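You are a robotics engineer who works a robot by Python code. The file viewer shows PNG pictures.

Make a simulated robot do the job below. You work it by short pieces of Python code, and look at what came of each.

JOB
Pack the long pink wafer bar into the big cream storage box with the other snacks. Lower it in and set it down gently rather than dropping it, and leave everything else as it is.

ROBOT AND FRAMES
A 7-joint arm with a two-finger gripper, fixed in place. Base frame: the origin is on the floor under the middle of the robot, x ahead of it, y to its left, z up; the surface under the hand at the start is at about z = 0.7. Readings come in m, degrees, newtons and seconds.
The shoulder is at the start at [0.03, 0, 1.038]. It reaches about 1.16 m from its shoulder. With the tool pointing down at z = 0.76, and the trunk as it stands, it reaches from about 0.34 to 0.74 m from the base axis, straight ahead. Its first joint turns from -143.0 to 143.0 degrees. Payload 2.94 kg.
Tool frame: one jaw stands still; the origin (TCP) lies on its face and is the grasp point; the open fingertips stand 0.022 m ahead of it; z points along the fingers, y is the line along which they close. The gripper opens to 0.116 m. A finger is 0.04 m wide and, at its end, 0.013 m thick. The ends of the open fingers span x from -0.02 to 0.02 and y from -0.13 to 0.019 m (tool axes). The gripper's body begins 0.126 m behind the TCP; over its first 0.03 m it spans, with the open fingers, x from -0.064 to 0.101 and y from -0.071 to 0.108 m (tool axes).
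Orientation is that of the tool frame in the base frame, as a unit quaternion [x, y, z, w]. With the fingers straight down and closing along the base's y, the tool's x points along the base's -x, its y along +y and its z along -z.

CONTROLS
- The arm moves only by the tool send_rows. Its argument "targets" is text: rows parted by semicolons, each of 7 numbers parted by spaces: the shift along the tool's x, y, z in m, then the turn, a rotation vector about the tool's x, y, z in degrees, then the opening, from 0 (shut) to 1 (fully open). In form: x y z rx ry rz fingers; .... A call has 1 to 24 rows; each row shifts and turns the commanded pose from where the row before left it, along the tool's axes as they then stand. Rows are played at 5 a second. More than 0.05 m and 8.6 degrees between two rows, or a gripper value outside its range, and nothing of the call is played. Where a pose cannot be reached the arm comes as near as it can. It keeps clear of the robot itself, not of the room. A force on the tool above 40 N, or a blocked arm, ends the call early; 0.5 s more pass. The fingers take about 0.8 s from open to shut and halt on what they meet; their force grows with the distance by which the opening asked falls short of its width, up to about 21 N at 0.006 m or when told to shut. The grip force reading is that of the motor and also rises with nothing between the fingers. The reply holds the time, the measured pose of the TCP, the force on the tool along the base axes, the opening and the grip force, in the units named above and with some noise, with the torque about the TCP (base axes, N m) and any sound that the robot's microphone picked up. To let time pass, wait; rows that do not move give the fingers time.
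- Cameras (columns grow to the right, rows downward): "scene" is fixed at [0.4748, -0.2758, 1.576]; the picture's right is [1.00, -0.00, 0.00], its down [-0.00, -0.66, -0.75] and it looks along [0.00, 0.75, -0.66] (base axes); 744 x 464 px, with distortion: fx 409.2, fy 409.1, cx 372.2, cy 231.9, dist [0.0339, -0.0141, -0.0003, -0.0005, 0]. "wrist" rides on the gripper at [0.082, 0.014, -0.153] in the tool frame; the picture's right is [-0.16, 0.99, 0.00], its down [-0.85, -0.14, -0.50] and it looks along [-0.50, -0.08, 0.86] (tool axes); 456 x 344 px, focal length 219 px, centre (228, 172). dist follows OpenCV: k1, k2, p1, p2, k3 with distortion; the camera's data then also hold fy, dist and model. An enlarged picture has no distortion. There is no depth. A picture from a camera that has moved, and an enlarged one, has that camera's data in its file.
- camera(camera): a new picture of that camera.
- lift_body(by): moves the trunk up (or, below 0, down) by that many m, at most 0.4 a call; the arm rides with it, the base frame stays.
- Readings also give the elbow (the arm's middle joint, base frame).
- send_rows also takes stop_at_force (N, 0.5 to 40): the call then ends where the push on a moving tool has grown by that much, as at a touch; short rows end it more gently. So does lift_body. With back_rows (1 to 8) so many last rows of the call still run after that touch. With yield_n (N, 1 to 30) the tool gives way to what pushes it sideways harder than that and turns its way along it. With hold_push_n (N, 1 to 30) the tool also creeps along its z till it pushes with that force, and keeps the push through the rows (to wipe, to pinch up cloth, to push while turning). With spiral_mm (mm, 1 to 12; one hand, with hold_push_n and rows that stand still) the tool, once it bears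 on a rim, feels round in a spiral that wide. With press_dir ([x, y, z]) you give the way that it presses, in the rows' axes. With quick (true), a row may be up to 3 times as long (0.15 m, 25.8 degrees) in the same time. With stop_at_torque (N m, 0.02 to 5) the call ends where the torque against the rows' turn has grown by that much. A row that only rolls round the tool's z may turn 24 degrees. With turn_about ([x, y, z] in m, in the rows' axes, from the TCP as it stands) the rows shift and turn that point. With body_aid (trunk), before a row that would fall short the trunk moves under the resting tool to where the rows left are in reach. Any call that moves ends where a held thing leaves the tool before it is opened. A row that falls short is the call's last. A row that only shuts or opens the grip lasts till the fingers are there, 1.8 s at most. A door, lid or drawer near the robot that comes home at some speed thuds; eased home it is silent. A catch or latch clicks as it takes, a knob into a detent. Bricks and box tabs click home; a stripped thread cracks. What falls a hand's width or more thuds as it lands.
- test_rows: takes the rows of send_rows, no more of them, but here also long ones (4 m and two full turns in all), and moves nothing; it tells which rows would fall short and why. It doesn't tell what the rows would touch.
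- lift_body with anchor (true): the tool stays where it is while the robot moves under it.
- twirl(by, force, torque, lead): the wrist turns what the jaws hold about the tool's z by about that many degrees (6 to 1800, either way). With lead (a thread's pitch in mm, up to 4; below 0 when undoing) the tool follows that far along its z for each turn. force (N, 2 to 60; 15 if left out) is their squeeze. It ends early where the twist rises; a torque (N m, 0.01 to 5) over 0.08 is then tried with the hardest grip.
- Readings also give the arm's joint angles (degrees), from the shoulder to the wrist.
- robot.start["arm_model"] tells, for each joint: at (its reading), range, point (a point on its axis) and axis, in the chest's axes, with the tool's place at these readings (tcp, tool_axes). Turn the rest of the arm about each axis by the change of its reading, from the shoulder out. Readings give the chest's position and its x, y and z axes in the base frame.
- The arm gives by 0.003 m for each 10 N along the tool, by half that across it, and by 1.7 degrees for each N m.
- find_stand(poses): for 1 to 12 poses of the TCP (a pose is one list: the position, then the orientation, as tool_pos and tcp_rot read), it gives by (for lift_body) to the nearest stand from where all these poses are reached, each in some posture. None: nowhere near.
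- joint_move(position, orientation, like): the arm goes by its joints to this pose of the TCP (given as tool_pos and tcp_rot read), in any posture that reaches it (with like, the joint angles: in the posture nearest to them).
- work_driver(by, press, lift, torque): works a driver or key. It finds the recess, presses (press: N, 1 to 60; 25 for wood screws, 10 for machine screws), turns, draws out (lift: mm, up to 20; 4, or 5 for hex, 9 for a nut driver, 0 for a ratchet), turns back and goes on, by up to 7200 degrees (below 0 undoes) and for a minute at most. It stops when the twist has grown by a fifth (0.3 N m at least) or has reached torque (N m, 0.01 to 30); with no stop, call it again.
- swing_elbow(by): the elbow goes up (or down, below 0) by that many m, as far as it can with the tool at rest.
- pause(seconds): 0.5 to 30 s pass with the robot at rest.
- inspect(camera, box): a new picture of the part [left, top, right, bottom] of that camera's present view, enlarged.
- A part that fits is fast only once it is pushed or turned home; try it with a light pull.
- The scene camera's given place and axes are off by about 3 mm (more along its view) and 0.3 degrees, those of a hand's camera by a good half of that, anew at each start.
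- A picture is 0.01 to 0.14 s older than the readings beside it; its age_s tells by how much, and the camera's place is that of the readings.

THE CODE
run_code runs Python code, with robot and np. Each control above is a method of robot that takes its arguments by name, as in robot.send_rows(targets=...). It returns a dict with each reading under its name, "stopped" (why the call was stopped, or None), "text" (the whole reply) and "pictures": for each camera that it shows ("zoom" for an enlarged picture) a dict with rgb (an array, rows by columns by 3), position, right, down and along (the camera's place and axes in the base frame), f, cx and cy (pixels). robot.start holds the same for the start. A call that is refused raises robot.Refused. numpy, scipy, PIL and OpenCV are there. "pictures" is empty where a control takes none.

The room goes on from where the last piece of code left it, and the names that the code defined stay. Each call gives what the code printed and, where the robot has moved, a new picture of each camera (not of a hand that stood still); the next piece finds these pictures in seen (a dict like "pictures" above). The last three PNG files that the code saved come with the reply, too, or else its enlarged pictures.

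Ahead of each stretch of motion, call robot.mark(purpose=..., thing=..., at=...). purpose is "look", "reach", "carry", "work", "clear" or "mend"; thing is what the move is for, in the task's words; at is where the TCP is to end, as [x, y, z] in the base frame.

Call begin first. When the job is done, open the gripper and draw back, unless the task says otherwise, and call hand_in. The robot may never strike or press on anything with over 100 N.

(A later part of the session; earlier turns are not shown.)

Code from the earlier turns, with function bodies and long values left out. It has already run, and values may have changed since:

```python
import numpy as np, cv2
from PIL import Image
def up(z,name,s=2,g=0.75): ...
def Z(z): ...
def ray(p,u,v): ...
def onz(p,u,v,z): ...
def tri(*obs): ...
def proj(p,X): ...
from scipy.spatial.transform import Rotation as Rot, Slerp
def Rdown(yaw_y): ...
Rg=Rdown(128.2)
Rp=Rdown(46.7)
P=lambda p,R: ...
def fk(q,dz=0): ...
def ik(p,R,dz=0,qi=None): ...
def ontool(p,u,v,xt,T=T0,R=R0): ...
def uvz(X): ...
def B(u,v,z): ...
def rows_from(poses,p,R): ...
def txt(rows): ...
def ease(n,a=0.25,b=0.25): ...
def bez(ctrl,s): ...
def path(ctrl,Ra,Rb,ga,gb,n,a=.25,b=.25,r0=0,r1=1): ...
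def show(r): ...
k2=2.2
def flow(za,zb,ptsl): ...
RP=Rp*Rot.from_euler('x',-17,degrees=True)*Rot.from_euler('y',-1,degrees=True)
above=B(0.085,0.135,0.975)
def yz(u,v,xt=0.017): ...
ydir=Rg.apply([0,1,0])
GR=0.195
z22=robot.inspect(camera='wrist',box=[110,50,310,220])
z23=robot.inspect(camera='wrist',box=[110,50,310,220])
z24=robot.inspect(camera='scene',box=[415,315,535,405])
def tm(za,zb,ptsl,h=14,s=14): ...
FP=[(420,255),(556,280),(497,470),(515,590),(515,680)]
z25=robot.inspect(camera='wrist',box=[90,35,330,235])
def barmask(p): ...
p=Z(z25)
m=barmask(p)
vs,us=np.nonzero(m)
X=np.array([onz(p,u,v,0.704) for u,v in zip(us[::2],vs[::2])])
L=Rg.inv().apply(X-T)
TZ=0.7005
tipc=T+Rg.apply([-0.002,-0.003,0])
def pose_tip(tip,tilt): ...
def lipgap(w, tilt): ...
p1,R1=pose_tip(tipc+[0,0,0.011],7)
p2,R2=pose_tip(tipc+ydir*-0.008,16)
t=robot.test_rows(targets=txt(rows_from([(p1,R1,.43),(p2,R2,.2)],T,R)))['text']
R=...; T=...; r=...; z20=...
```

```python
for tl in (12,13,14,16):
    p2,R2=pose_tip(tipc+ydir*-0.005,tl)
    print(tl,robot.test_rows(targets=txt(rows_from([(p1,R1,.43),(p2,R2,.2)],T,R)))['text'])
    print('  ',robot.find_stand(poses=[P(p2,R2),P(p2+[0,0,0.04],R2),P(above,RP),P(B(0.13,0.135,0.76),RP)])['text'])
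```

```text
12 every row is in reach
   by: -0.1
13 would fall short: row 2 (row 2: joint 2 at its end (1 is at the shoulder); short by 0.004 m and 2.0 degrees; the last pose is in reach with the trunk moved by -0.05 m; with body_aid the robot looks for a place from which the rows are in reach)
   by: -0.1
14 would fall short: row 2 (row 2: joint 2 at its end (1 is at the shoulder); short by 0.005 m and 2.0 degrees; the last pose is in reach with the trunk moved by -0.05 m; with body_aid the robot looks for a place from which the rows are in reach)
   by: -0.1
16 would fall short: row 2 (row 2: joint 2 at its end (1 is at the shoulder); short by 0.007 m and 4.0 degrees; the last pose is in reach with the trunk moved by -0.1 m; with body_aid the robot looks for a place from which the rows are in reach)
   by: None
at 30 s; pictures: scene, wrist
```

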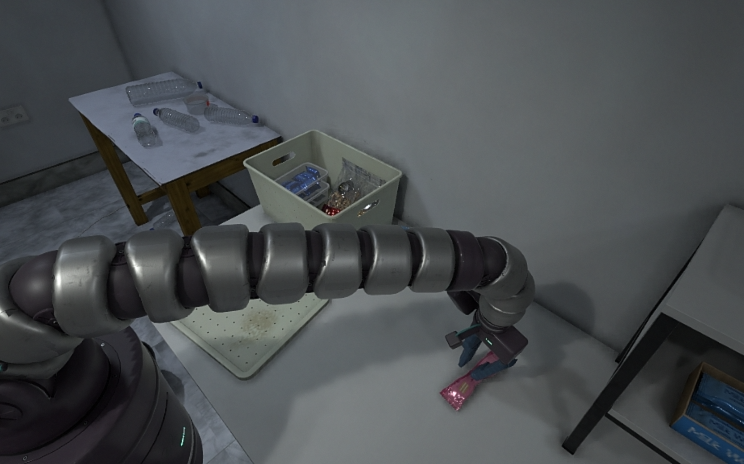

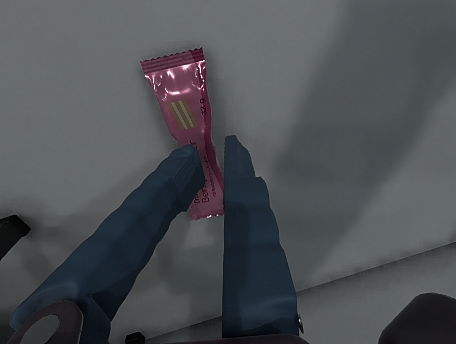

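```python
s=seen['scene'];a=onz(s,118,275,0.7);b=onz(s,252,463,0.7);d=(b-a)/np.linalg.norm(b-a);print(a,b,abs(a[0]*d[1]-a[1]*d[0]))
zz=robot.inspect(camera='scene',box=[0,240,360,464]);p=Z(zz);im=(255*(p['rgb']/255.)**0.55).astype(np.uint8).copy()
for rr,z,col in [(0.12,0.98,(255,0,0)),(0.12,0.7,(0,255,0)),(0.15,0.7,(0,255,255)),(0.18,0.7,(255,255,0))]:
    for t in np.linspace(0,6.28,80):
        u,v=proj(p,[rr*np.cos(t),rr*np.sin(t),z]);cv2.circle(im,(int(u),int(v)),1,col,-1)
Image.fromarray(im).resize((1116,693)).save('a.png')
```

```text
[-0.2501  0.527   0.7   ] [0.2399 0.0302 0.7   ] 0.19195856743095938
at 30 s; pictures: a.png
```

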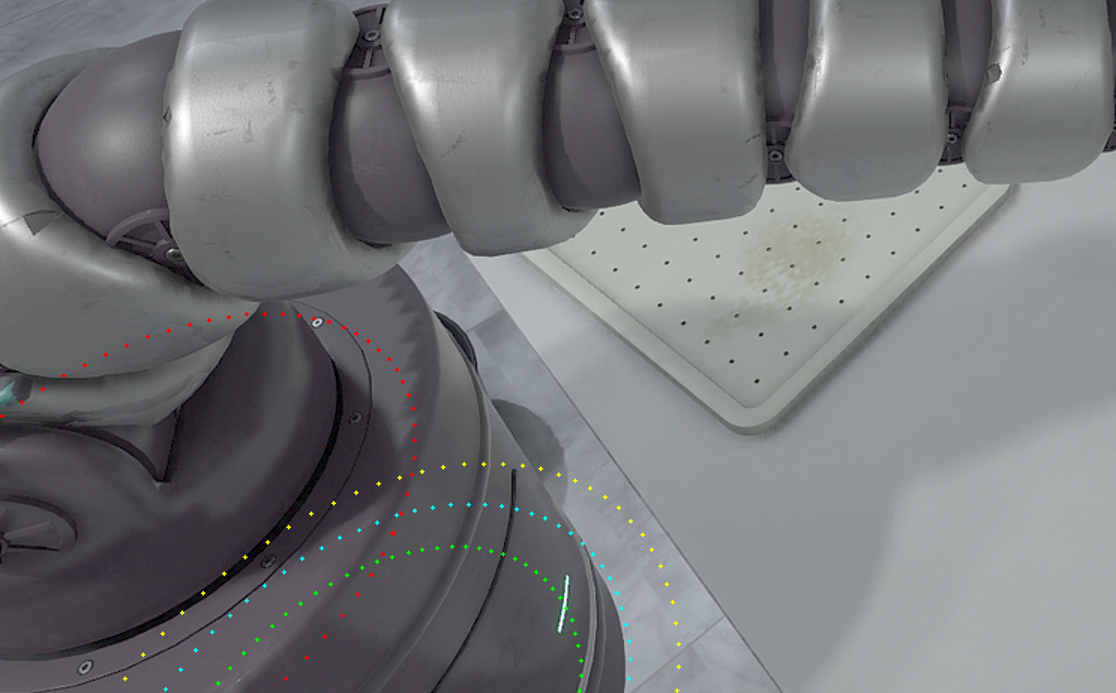

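```python
p2,R2=pose_tip(tipc+ydir*-0.003,14)
robot.mark(purpose='mend',thing='long pink wafer bar',at=[float(x) for x in p2])
r=robot.lift_body(by=-0.1,anchor=True);T,R=show(r)
t=robot.test_rows(targets=txt(rows_from([(p1,R1,.43),(p2,R2,.2)],T,R)))['text'];print(t)
if 'every row' in t and r['stopped'] is None:
    sl=Slerp([0,1],Rot.concatenate([R,R1]))
    ps=[(T+(p1-T)*s,sl(s),gq) for s,gq in [(0.04,.35),(0.15,.44),(0.35,.44),(0.7,.44),(1,.44)]]
    ps+=[(p1+[0,0,-0.0015*i],R1,.44) for i in range(1,9)]
    r=robot.send_rows(targets=txt(rows_from(ps,T,R)),stop_at_force=3);T,R=show(r)
    print('fixed tip',T+R.apply([0,0,.022]))
    z20=robot.inspect(camera='wrist',box=[110,50,310,220]);up(z20,'a.png',2.2,0.6)
    z21=robot.inspect(camera='scene',box=[420,330,540,420]);up(z21,'b.png',1.5,0.6)
```

```text
{'stopped': None, 'time': 32.2, 'tool_pos': [0.687, 0.2213, 0.7565], 'tcp_rot': [-0.328, 0.942, 0.066, -0.026], 'wrist_force': [0.1, 0.4, -0.9], 'torque': [0.01, -0.01, 0.01], 'width': 0.0211, 'grip_force': 0.0, 'joint angles': [-20.8, 27.8, 4.1, 3.9, 6.3, 28.2, -26.4], 'elbow': [0.5048, 0.1342, 1.1444], 'trunk travel left (down, up)': [-0.115, 0.375]}
every row is in reach
{'stopped': "stopped in row 13: the force on the tool changed by as much as was asked; the commanded pose now lies on the row's line, as far along as the tool got", 'time': 35.4, 'tool_pos': [0.6926, 0.219, 0.7255], 'tcp_rot': [-0.328, 0.943, 0.058, -0.021], 'wrist_force': [0.3, 0.2, -0.5], 'torque': [0.02, 0.01, 0.0], 'width': 0.0504, 'grip_force': 0.1, 'joint angles': [-20.3, 28.9, 3.7, 3.6, 6.0, 27.3, -26.4], 'elbow': [0.5086, 0.136, 1.1187], 'trunk travel left (down, up)': [-0.117, 0.373]}
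fixed tip [0.6909 0.2211 0.7037]
at 35 s; pictures: scene, wrist, a.png, b.png
```

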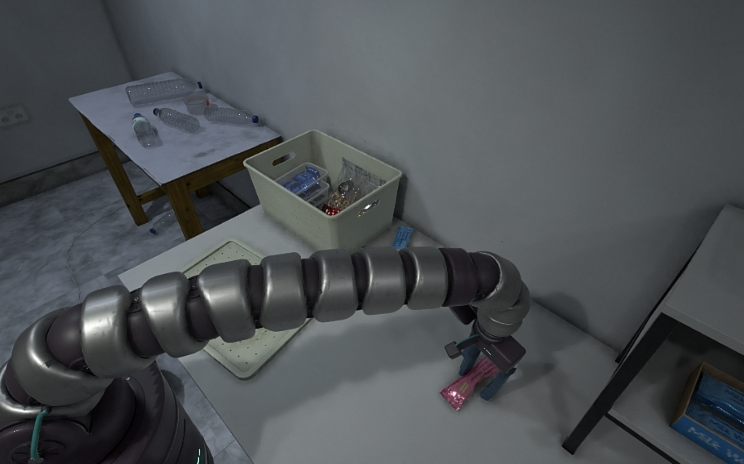

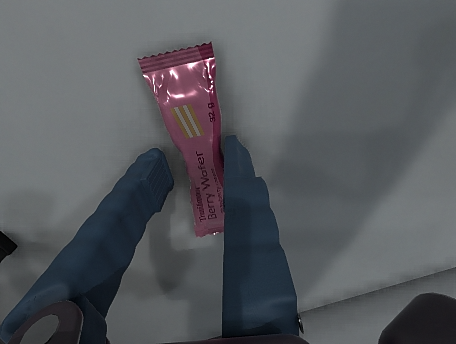

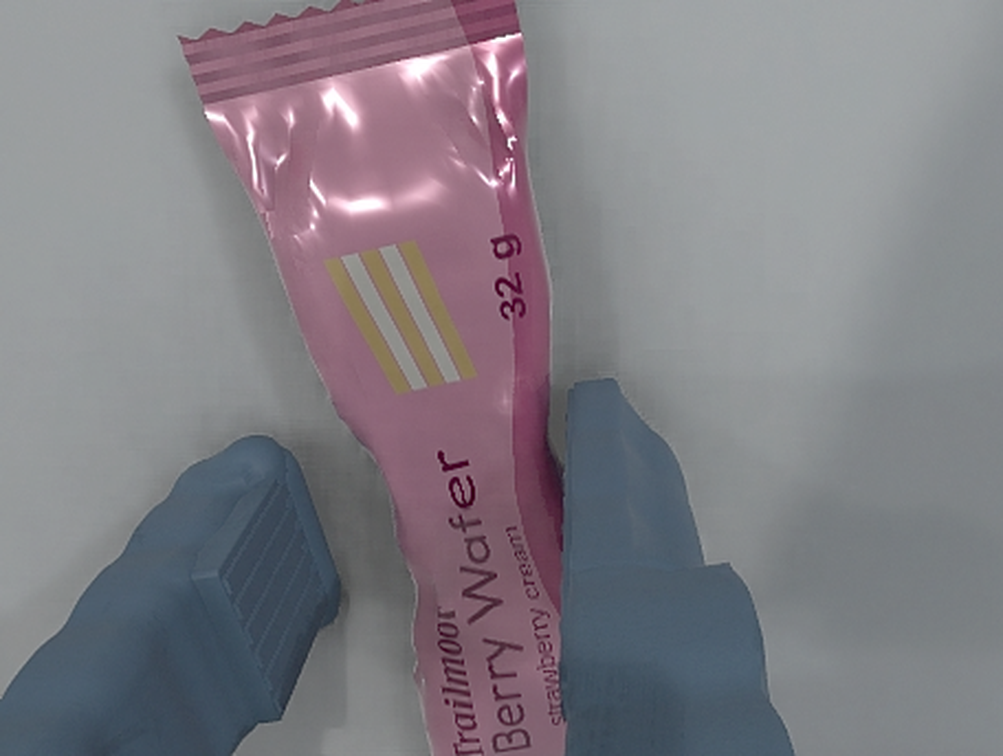

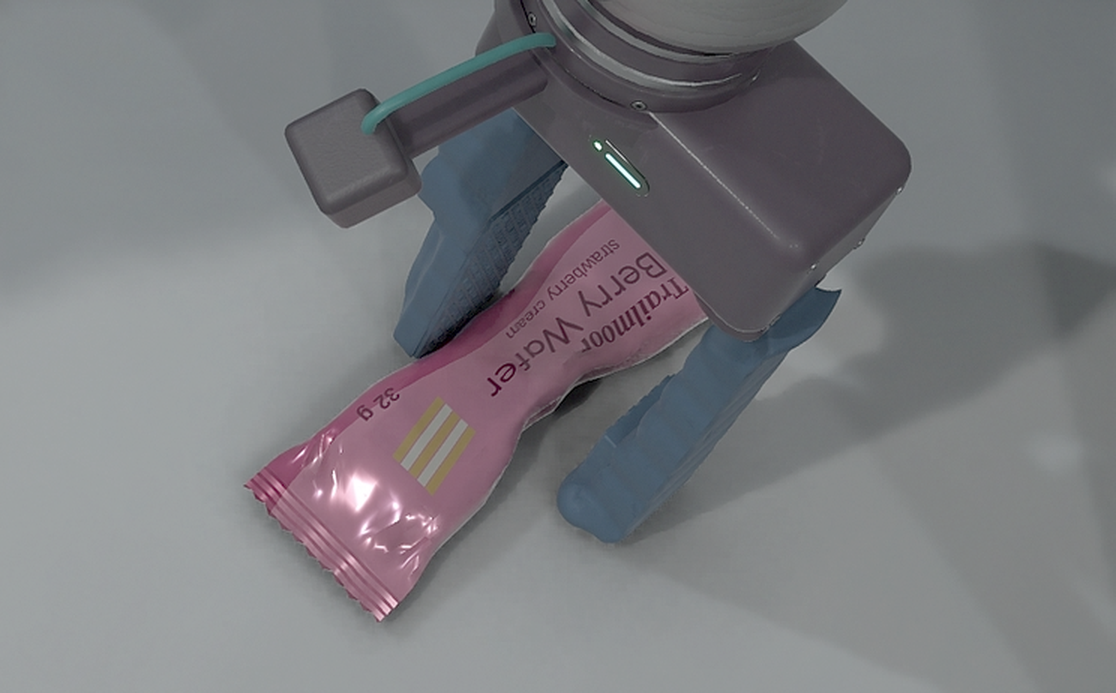

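```python
tip=T+R.apply([0,0,0.022])
ps=[]
for dy,z,tl,gq in [(-0.0005,.7014,7,0.37),(-0.001,.7002,7.3,0.31),(-0.002,.6997,8.5,0.265),(-0.002,.6997,11,0.225),(-0.002,.6997,13.3,0.19),(-0.002,.7,14,0.15),(-0.002,.7,14,0.11),(-0.002,.7,14,0.11)]:
    tt=tip+ydir*dy;tt[2]=z
    ps.append((*pose_tip(tt,tl),gq))
t=robot.test_rows(targets=txt(rows_from(ps,T,R)))['text'];print(t)
if 'every row' in t:
    r=robot.send_rows(targets=txt(rows_from(ps,T,R)));T,R=show(r);print(r['text'])
    print('fixed tip',T+R.apply([0,0,.022]))
    z20=robot.inspect(camera='wrist',box=[110,50,310,220]);up(z20,'a.png',2.2,0.6)
    z21=robot.inspect(camera='scene',box=[420,330,540,420]);up(z21,'b.png',1.5,0.6)
    z19=robot.inspect(camera='wrist',box=[165,125,275,225]);up(z19,'c.png',2.5,0.5)
```

```text
every row is in reach
{'stopped': None, 'time': 37.7, 'tool_pos': [0.6944, 0.2142, 0.721], 'tcp_rot': [-0.323, 0.939, 0.114, -0.037], 'wrist_force': [0.8, -1.2, 1.9], 'torque': [-0.01, 0.05, 0.0], 'width': 0.0115, 'grip_force': 1.3, 'joint angles': [-17.8, 31.5, 4.3, -0.4, 12.8, 31.2, -28.7], 'elbow': [0.5213, 0.1069, 1.0839], 'trunk travel left (down, up)': [-0.117, 0.373]}
time: 37.7
tool_pos: [0.6944, 0.2142, 0.721]
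tcp_rot: [-0.323, 0.939, 0.114, -0.037]
wrist_force: [0.8, -1.2, 1.9]
mean force: [0.47, -0.84, 2.09]
torque: [-0.01, 0.05, 0.0]
width: 0.0115
grip_force: 1.3
joint angles: [-17.8, 31.5, 4.3, -0.4, 12.8, 31.2, -28.7]
elbow: [0.5213, 0.1069, 1.0839]
joints allow a turn about the tool's z of: [200.0, -150.0]
trunk travel left (down, up): [-0.117, 0.373]
chest position: [0.0024, 0.0008, 1.0238]
chest axes: [[1.0, 0.0, -0.0024], [0.0, 1.0, -0.0006], [0.0024, 0.0006, 1.0]]
fixed tip [0.6913 0.2184 0.6996]
at 38 s; pictures: scene, wrist, a.png, b.png, c.png
```

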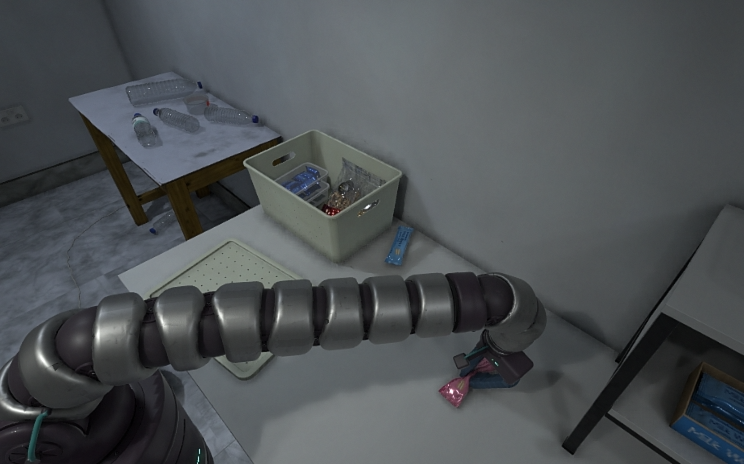

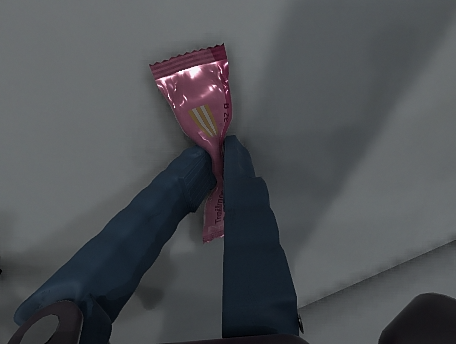

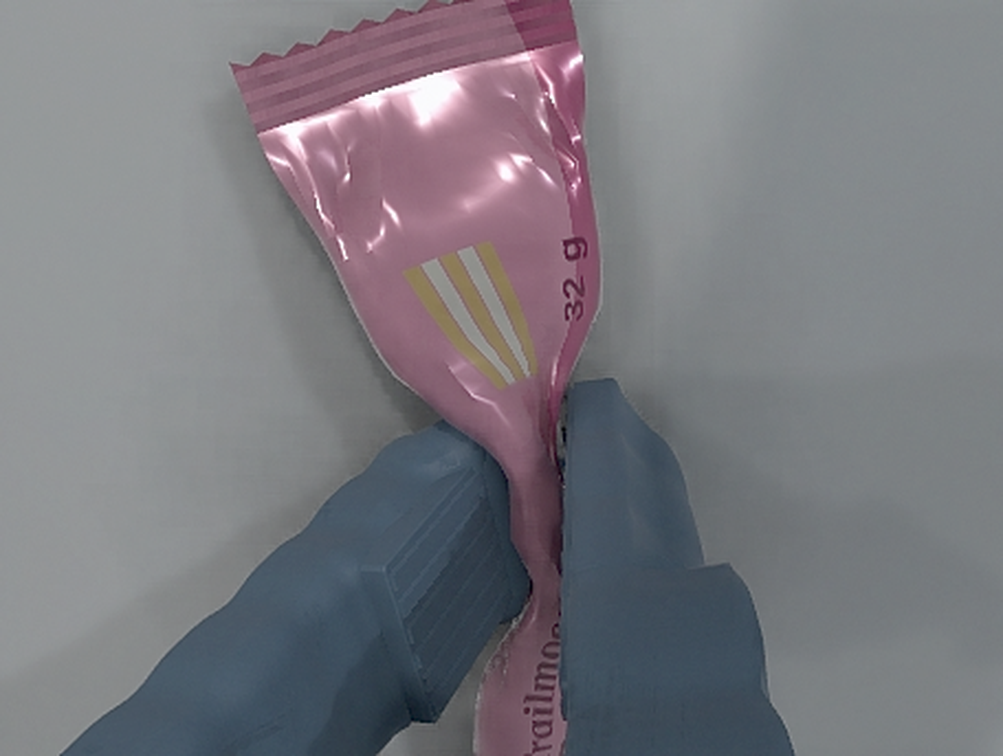

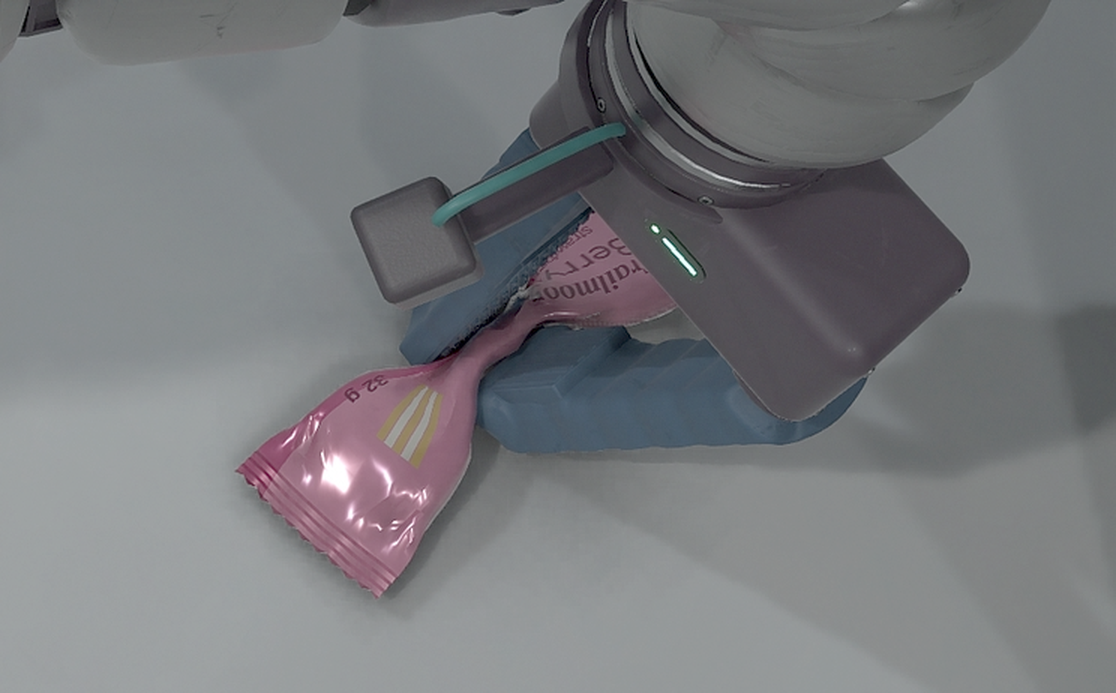

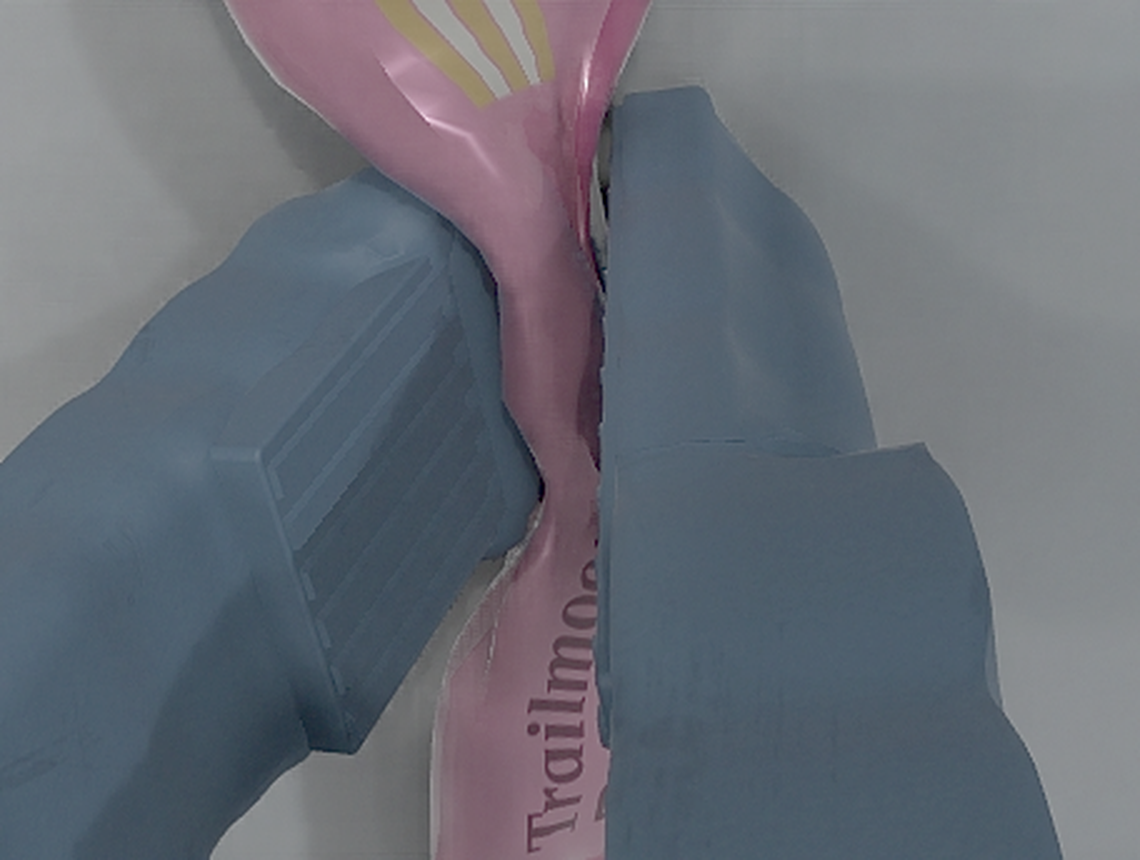

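```python
GR=0.06
r=robot.send_rows(targets=f'0 0 0 0 0 0 {GR}');T,R=show(r);print(r['text'])
z20=robot.inspect(camera='wrist',box=[110,50,310,220]);up(z20,'a.png',2.2,0.6)
z21=robot.inspect(camera='scene',box=[420,330,540,420]);up(z21,'b.png',1.5,0.6)
z19=robot.inspect(camera='wrist',box=[165,125,275,225]);up(z19,'c.png',2.5,0.5)
```

```text
{'stopped': None, 'time': 38.6, 'tool_pos': [0.6942, 0.2143, 0.721], 'tcp_rot': [-0.323, 0.939, 0.113, -0.038], 'wrist_force': [-1.0, -0.7, 3.2], 'torque': [-0.03, 0.06, 0.02], 'width': 0.0064, 'grip_force': 3.3, 'joint angles': [-17.8, 31.7, 4.3, -0.7, 12.8, 31.4, -28.5], 'elbow': [0.5219, 0.1139, 1.0849], 'trunk travel left (down, up)': [-0.117, 0.373]}
time: 38.6
tool_pos: [0.6942, 0.2143, 0.721]
tcp_rot: [-0.323, 0.939, 0.113, -0.038]
wrist_force: [-1.0, -0.7, 3.2]
mean force: [-0.59, -0.89, 2.72]
torque: [-0.03, 0.06, 0.02]
width: 0.0064
grip_force: 3.3
joint angles: [-17.8, 31.7, 4.3, -0.7, 12.8, 31.4, -28.5]
elbow: [0.5219, 0.1139, 1.0849]
joints allow a turn about the tool's z of: [200.0, -150.0]
trunk travel left (down, up): [-0.117, 0.373]
chest position: [0.0023, 0.0008, 1.0238]
chest axes: [[1.0, 0.0, -0.0024], [0.0, 1.0, -0.0006], [0.0024, 0.0006, 1.0]]
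at 40 s; pictures: scene, wrist, a.png, b.png, c.png
```

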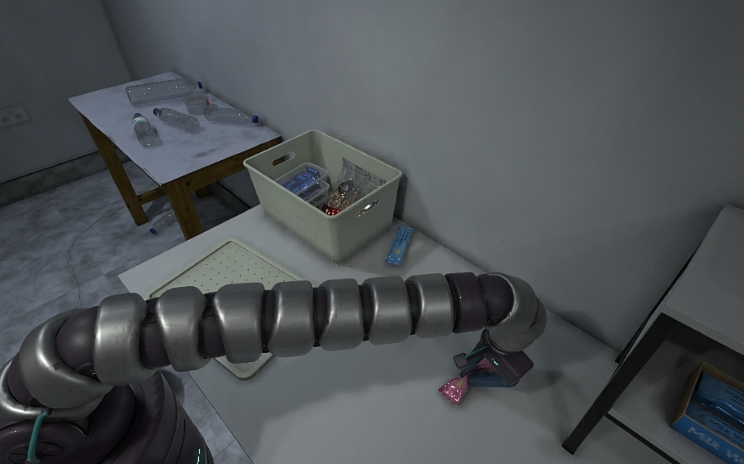

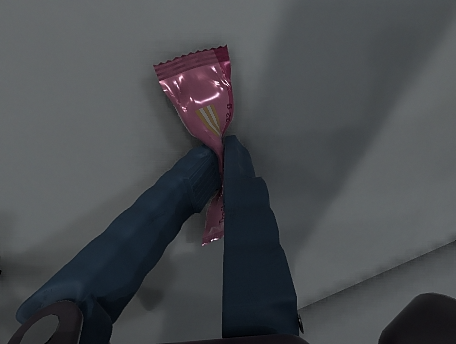

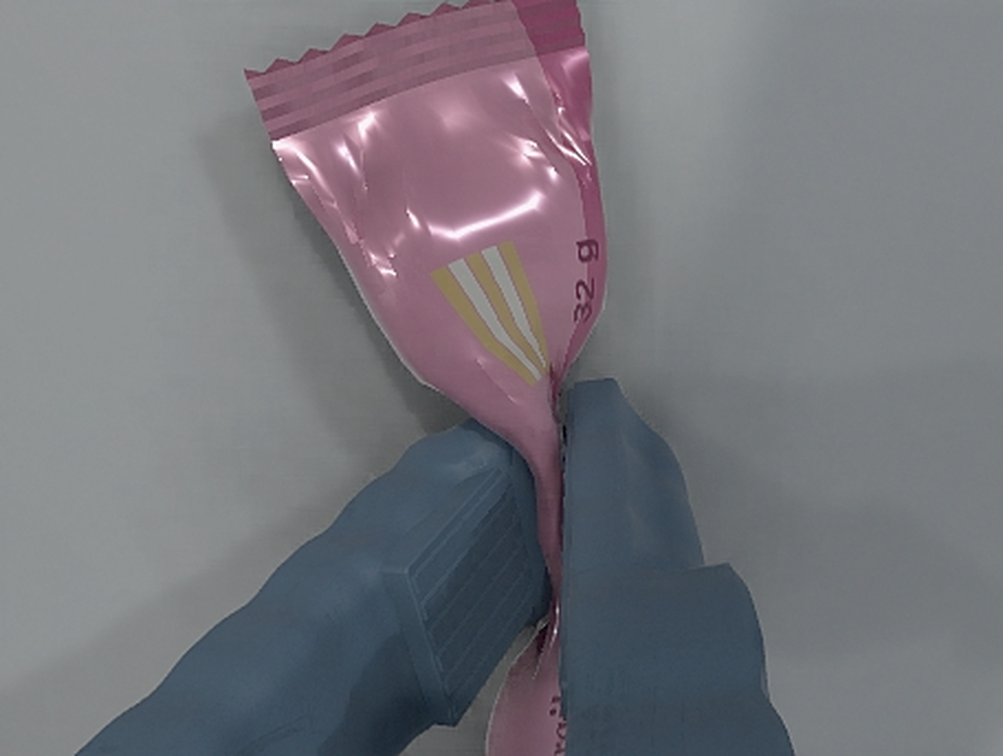

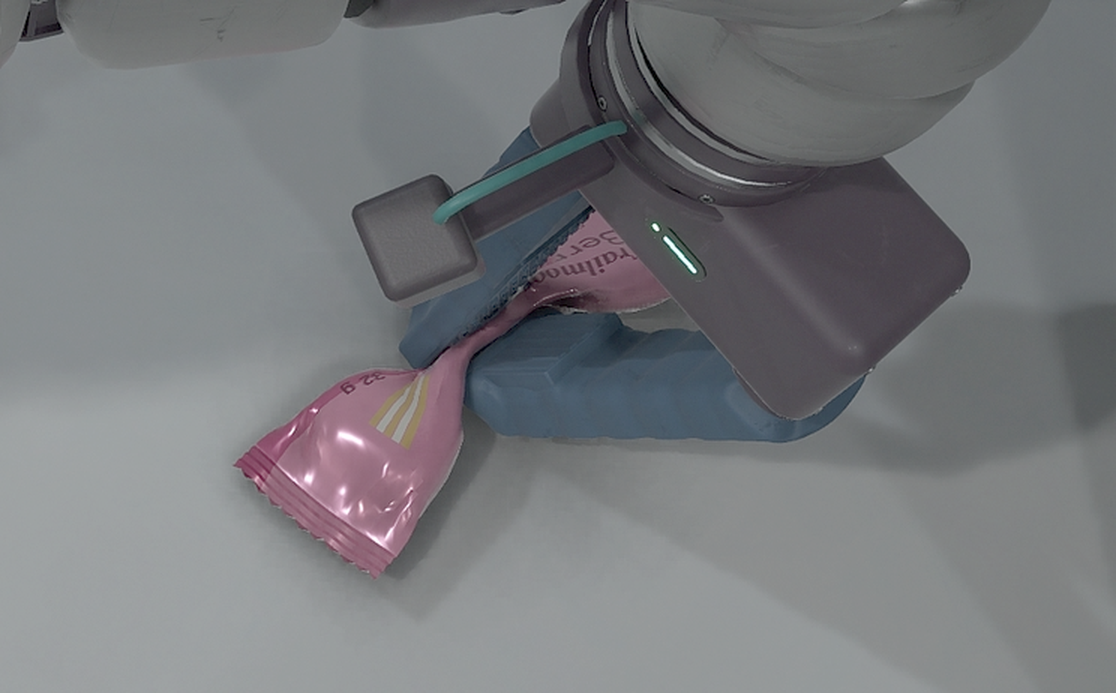

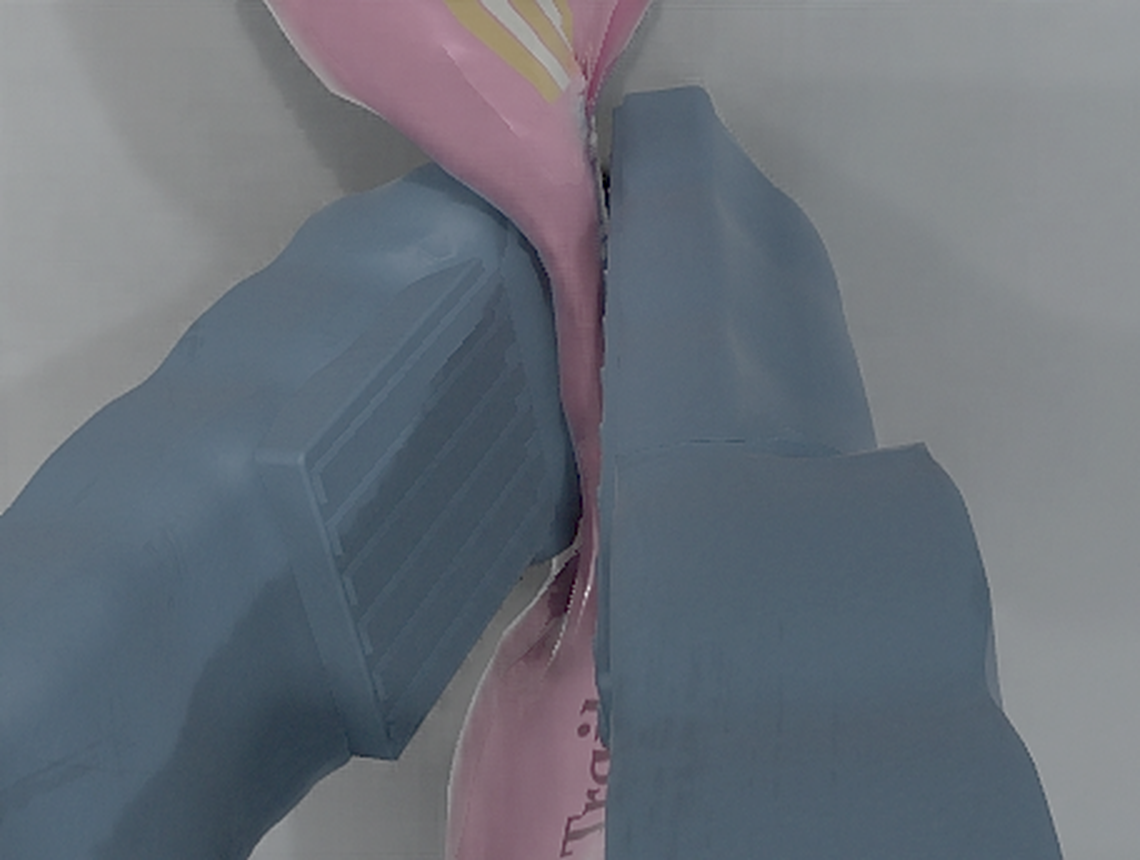

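```python
robot.mark(purpose='carry',thing='long pink wafer bar',at=[float(x) for x in B(0.125,0.135,0.77)])
r=robot.send_rows(targets=txt(rows_from(path([T,T+[-0.004,0.003,0.025]],R,R,GR,GR,4,a=.5,b=.3),T,R)));T,R=show(r)
z22=robot.inspect(camera='wrist',box=[110,50,310,220]);up(z22,'a.png',2.2,0.6)
r=robot.pause(seconds=1.5);T,R=show(r)
z23=robot.inspect(camera='wrist',box=[110,50,310,220]);up(z23,'b.png',2.2,0.6)
z24=robot.inspect(camera='scene',box=[420,320,540,410]);up(z24,'c.png',1.5,0.6)
FP=[(470,265),(585,280),(510,430),(550,720),(270,90)]
FP=[(470,265),(585,280),(510,430),(530,660),(270,90)]
print(tm(z20,z22,FP));print(tm(z22,z23,FP))
```

```text
{'stopped': None, 'time': 41.3, 'tool_pos': [0.6895, 0.2167, 0.745], 'tcp_rot': [-0.322, 0.939, 0.113, -0.038], 'wrist_force': [-0.4, 0.1, 0.0], 'torque': [0.01, 0.01, -0.01], 'width': 0.0059, 'grip_force': 2.9, 'joint angles': [-17.9, 29.9, 4.1, 1.1, 12.1, 30.8, -28.5], 'elbow': [0.5207, 0.1101, 1.1086], 'trunk travel left (down, up)': [-0.117, 0.373]}
{'stopped': None, 'time': 43.4, 'tool_pos': [0.6897, 0.2167, 0.745], 'tcp_rot': [-0.322, 0.939, 0.113, -0.038], 'wrist_force': [0.1, -0.7, -0.1], 'torque': [0.0, 0.02, 0.02], 'width': 0.0059, 'grip_force': 2.0, 'joint angles': [-17.9, 29.9, 4.1, 1.0, 12.1, 30.8, -28.5], 'elbow': [0.5207, 0.1101, 1.1086], 'trunk travel left (down, up)': [-0.117, 0.373]}
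[(0.25, -3.0, 0.81), (-0.5, -1.25, 0.79), (0.75, -1.5, 0.97), (1.0, 2.25, 0.61), (6.75, -5.75, 0.89)]
[(0.0, 0.0, 0.98), (0.0, 0.0, 0.99), (0.0, -0.25, 0.99), (0.0, 1.75, 0.86), (0.5, -0.25, 0.98)]
at 44 s; pictures: scene, wrist, a.png, b.png, c.png
```

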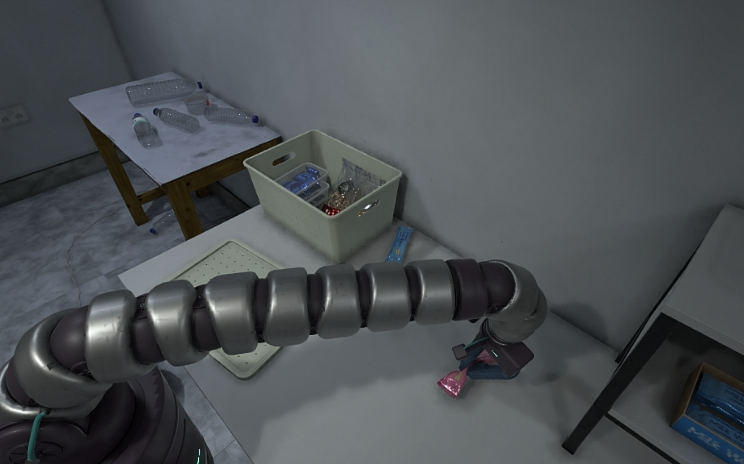

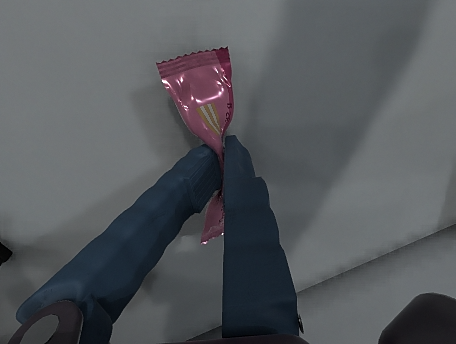

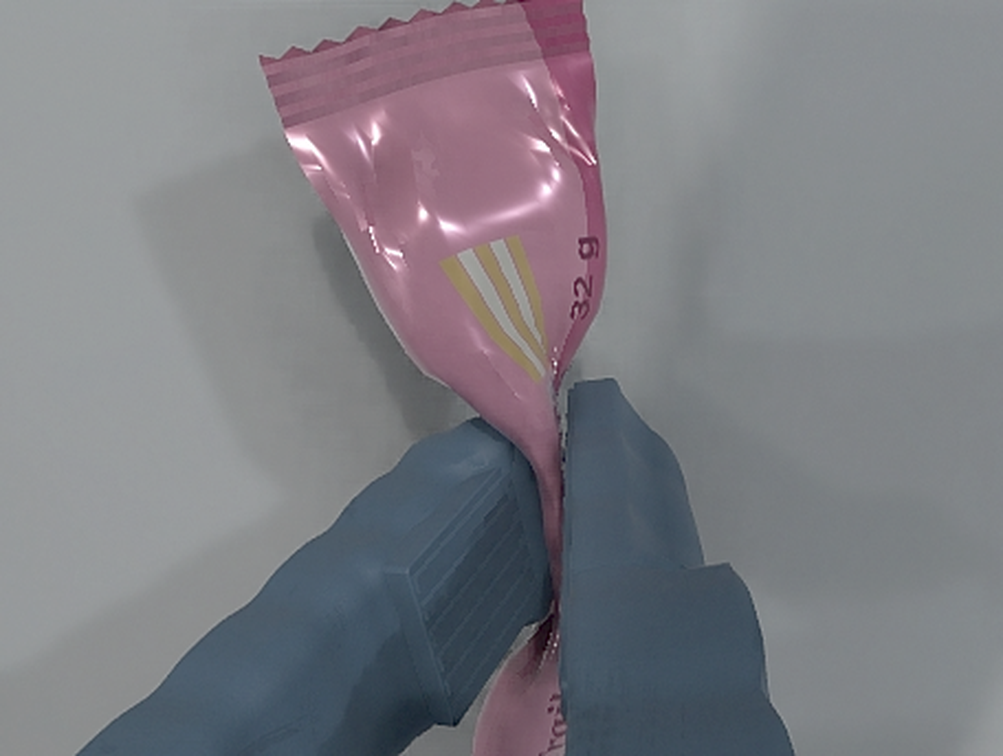

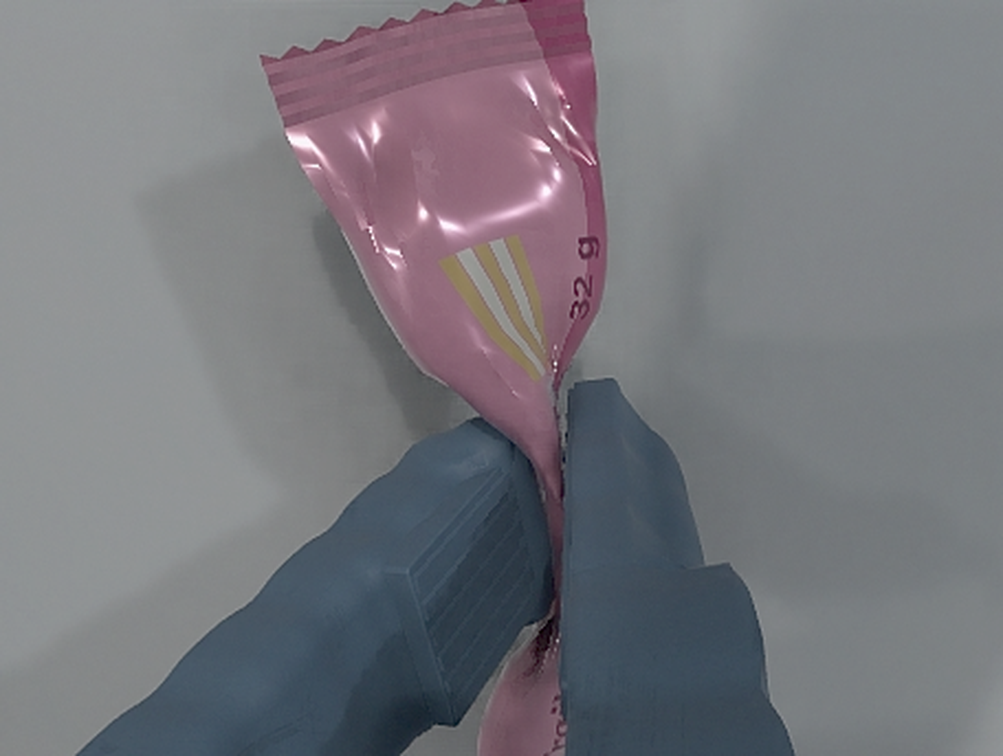

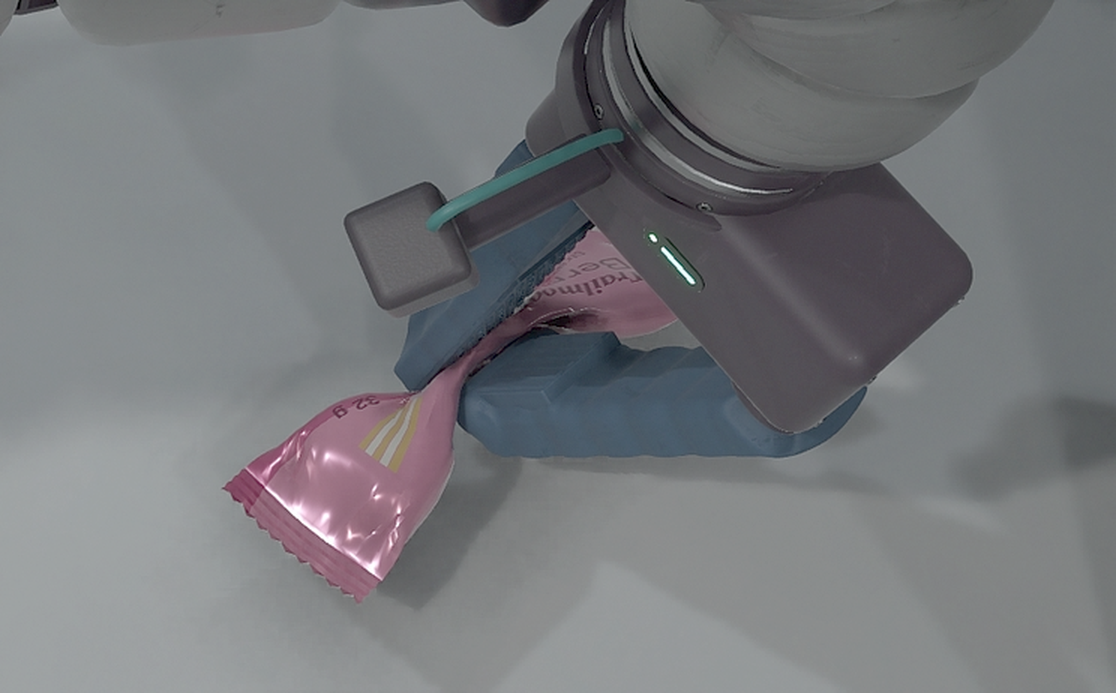

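```python
GR=0.0
r=robot.send_rows(targets=f'0 0 0 0 0 0 {GR}');T,R=show(r);print(r['text'])
z26=robot.inspect(camera='wrist',box=[110,50,310,220]);up(z26,'b.png',2.2,0.6)
z27=robot.inspect(camera='scene',box=[420,320,540,410]);up(z27,'c.png',1.5,0.6)
print(tm(z23,z26,FP))
```

```text
{'stopped': None, 'time': 49.4, 'tool_pos': [0.6899, 0.2169, 0.746], 'tcp_rot': [-0.323, 0.939, 0.114, -0.038], 'wrist_force': [-0.6, 0.0, -0.8], 'torque': [0.01, 0.02, -0.01], 'width': 0.0031, 'grip_force': 19.0, 'joint angles': [-17.8, 30.1, 4.2, 0.7, 12.4, 31.1, -28.5], 'elbow': [0.5189, 0.1116, 1.1085], 'trunk travel left (down, up)': [-0.117, 0.373]}
time: 49.4
tool_pos: [0.6899, 0.2169, 0.746]
tcp_rot: [-0.323, 0.939, 0.114, -0.038]
wrist_force: [-0.6, 0.0, -0.8]
mean force: [0.13, -0.04, -0.31]
torque: [0.01, 0.02, -0.01]
width: 0.0031
grip_force: 19.0
joint angles: [-17.8, 30.1, 4.2, 0.7, 12.4, 31.1, -28.5]
elbow: [0.5189, 0.1116, 1.1085]
joints allow a turn about the tool's z of: [200.0, -150.0]
trunk travel left (down, up): [-0.117, 0.373]
chest position: [0.0026, 0.001, 1.0238]
chest axes: [[1.0, 0.0, -0.0026], [0.0, 1.0, -0.0008], [0.0026, 0.0008, 1.0]]
[(11.0, 5.0, 0.65), (11.75, -10.75, 0.67), (4.25, -3.75, 0.8), (-1.0, 11.75, 0.72), (6.75, 1.75, 0.69)]
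at 50 s; pictures: scene, wrist, b.png, c.png
```

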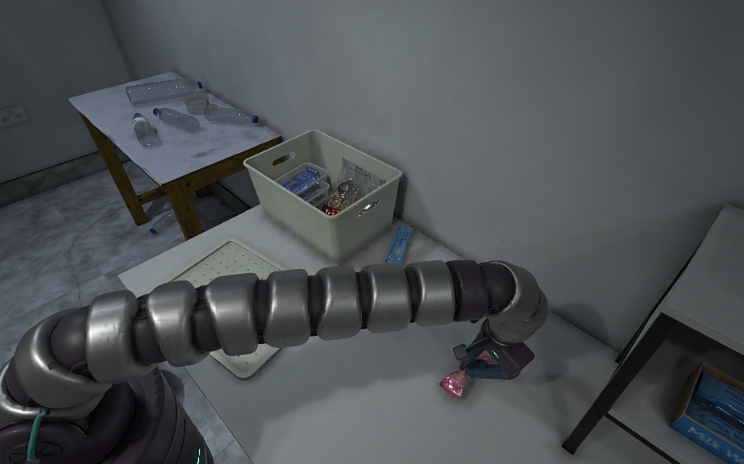

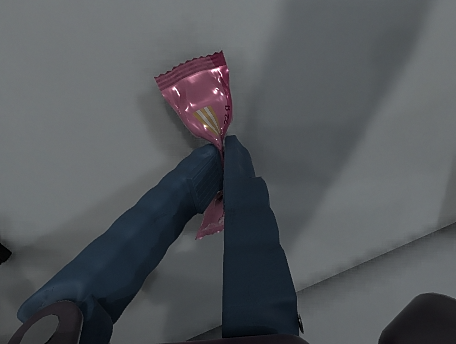

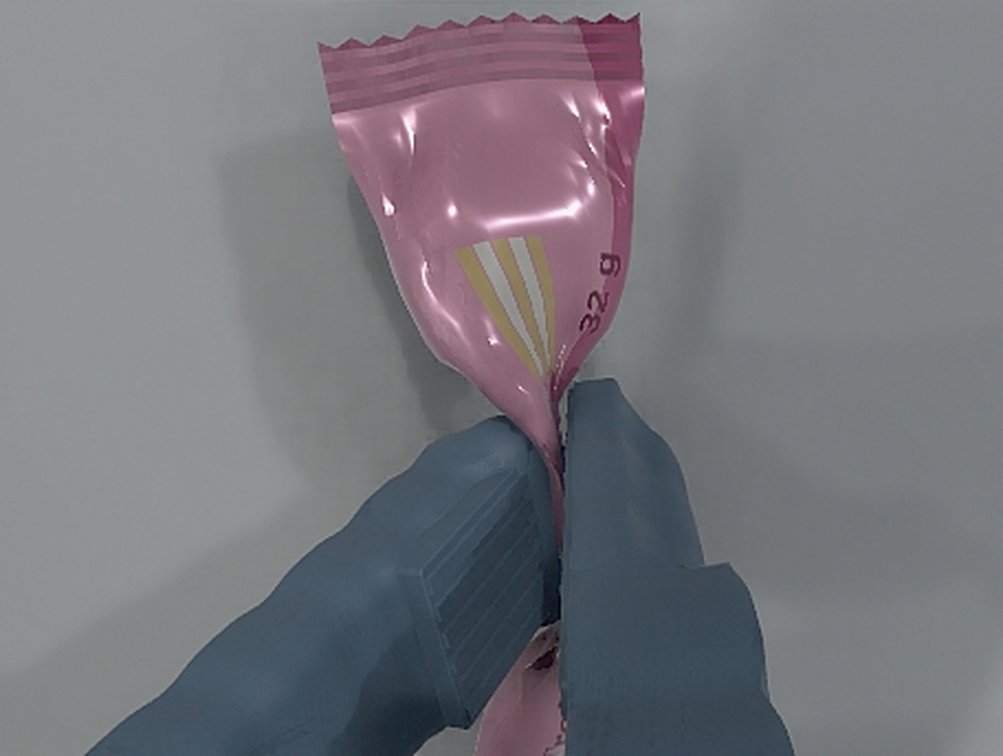

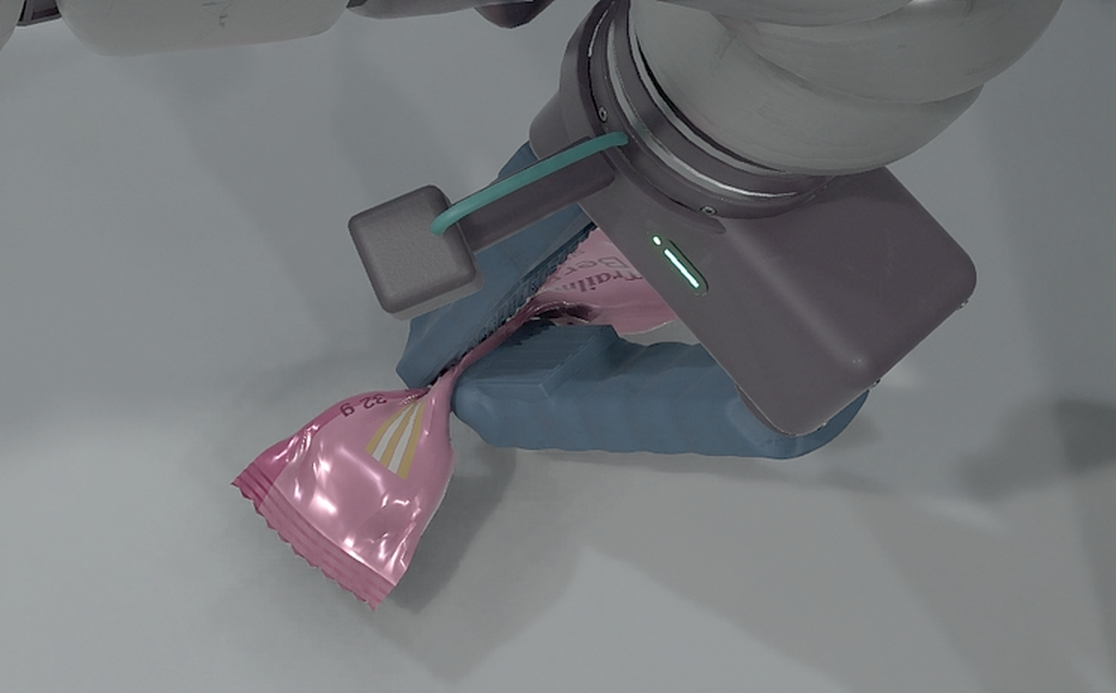

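```python
RP=Rp*Rot.from_euler('x',-17,degrees=True)*Rot.from_euler('y',2,degrees=True)
above=B(0.085,0.135,0.965)
ps=path([T,T+[-0.04,0.03,0.21],np.array([0.53,0.56,1.03]),above],R,RP,GR,GR,22,a=.25,b=.25,r0=0.02)
rows=rows_from(ps,T,R)
print(np.linalg.norm(rows[:,:3],axis=1).max(),np.linalg.norm(rows[:,3:6],axis=1).max())
for p,Rr,_ in ps[8:]: print(p,uvz(p+Rr.apply([-0.09,-0.0,0.04])),uvz(p+Rr.apply([0.09,-0.0,0.04])))
print(robot.test_rows(targets=txt(rows_from(ps+[(B(0.128,0.135,0.755),RP,0)],T,R)))['text'])
ims=[]
for i in range(4):
    zz=robot.inspect(camera='wrist',box=[130,40,290,250]);ims.append(Z(zz)['rgb'][:,90:366])
up({'rgb':np.hstack(ims)},'a.png',1.5,0.55)
z27=robot.inspect(camera='scene',box=[420,320,540,410]);up(z27,'c.png',1.5,0.6)
z19=robot.inspect(camera='wrist',box=[165,125,275,225]);up(z19,'b.png',2.5,0.5);print(z19['text'])
```

```text
0.03966488140908214 4.573051466792218
[0.5949 0.3745 0.9401] [ 0.1062 -0.3355  0.9015] [-0.0334 -0.2219  0.9017]
[0.5762 0.4064 0.9543] [ 0.1126 -0.3057  0.9155] [-0.0176 -0.1814  0.916 ]
[0.5564 0.4389 0.9658] [ 0.1181 -0.2746  0.9269] [-0.0017 -0.1402  0.9277]
[0.5356 0.4714 0.9747] [ 0.1226 -0.2421  0.9356] [ 0.0139 -0.0987  0.9369]
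[0.5137 0.5039 0.9813] [ 0.1259 -0.2086  0.942 ] [ 0.0289 -0.057   0.9437]
[0.4907 0.5359 0.9856] [ 0.1277 -0.1741  0.9461] [ 0.0431 -0.0153  0.9483]
[0.4665 0.5672 0.9876] [ 0.128  -0.1388  0.9479] [0.0563 0.0263 0.9507]
[0.4411 0.5977 0.9875] [ 0.1264 -0.1027  0.9475] [0.0681 0.0676 0.9509]
[0.4144 0.6269 0.9852] [ 0.1228 -0.0659  0.9449] [0.0783 0.1084 0.9489]
[0.3875 0.6535 0.9809] [ 0.1173 -0.0303  0.9403] [0.0862 0.147  0.9449]
[0.3629 0.6753 0.9755] [0.1106 0.0012 0.9347] [0.0914 0.1801 0.9398]
[0.343  0.6913 0.9702] [0.1041 0.0257 0.9292] [0.0943 0.2053 0.9348]
[0.3302 0.7009 0.9664] [0.0993 0.0412 0.9252] [0.0955 0.221  0.9311]
[0.3257 0.704  0.965 ] [0.0976 0.0465 0.9238] [0.0958 0.2263 0.9298]
every row is in reach
3.44 times; it has an f, cx and cy of its own
at 55 s; pictures: scene, wrist, a.png, c.png, b.png
```

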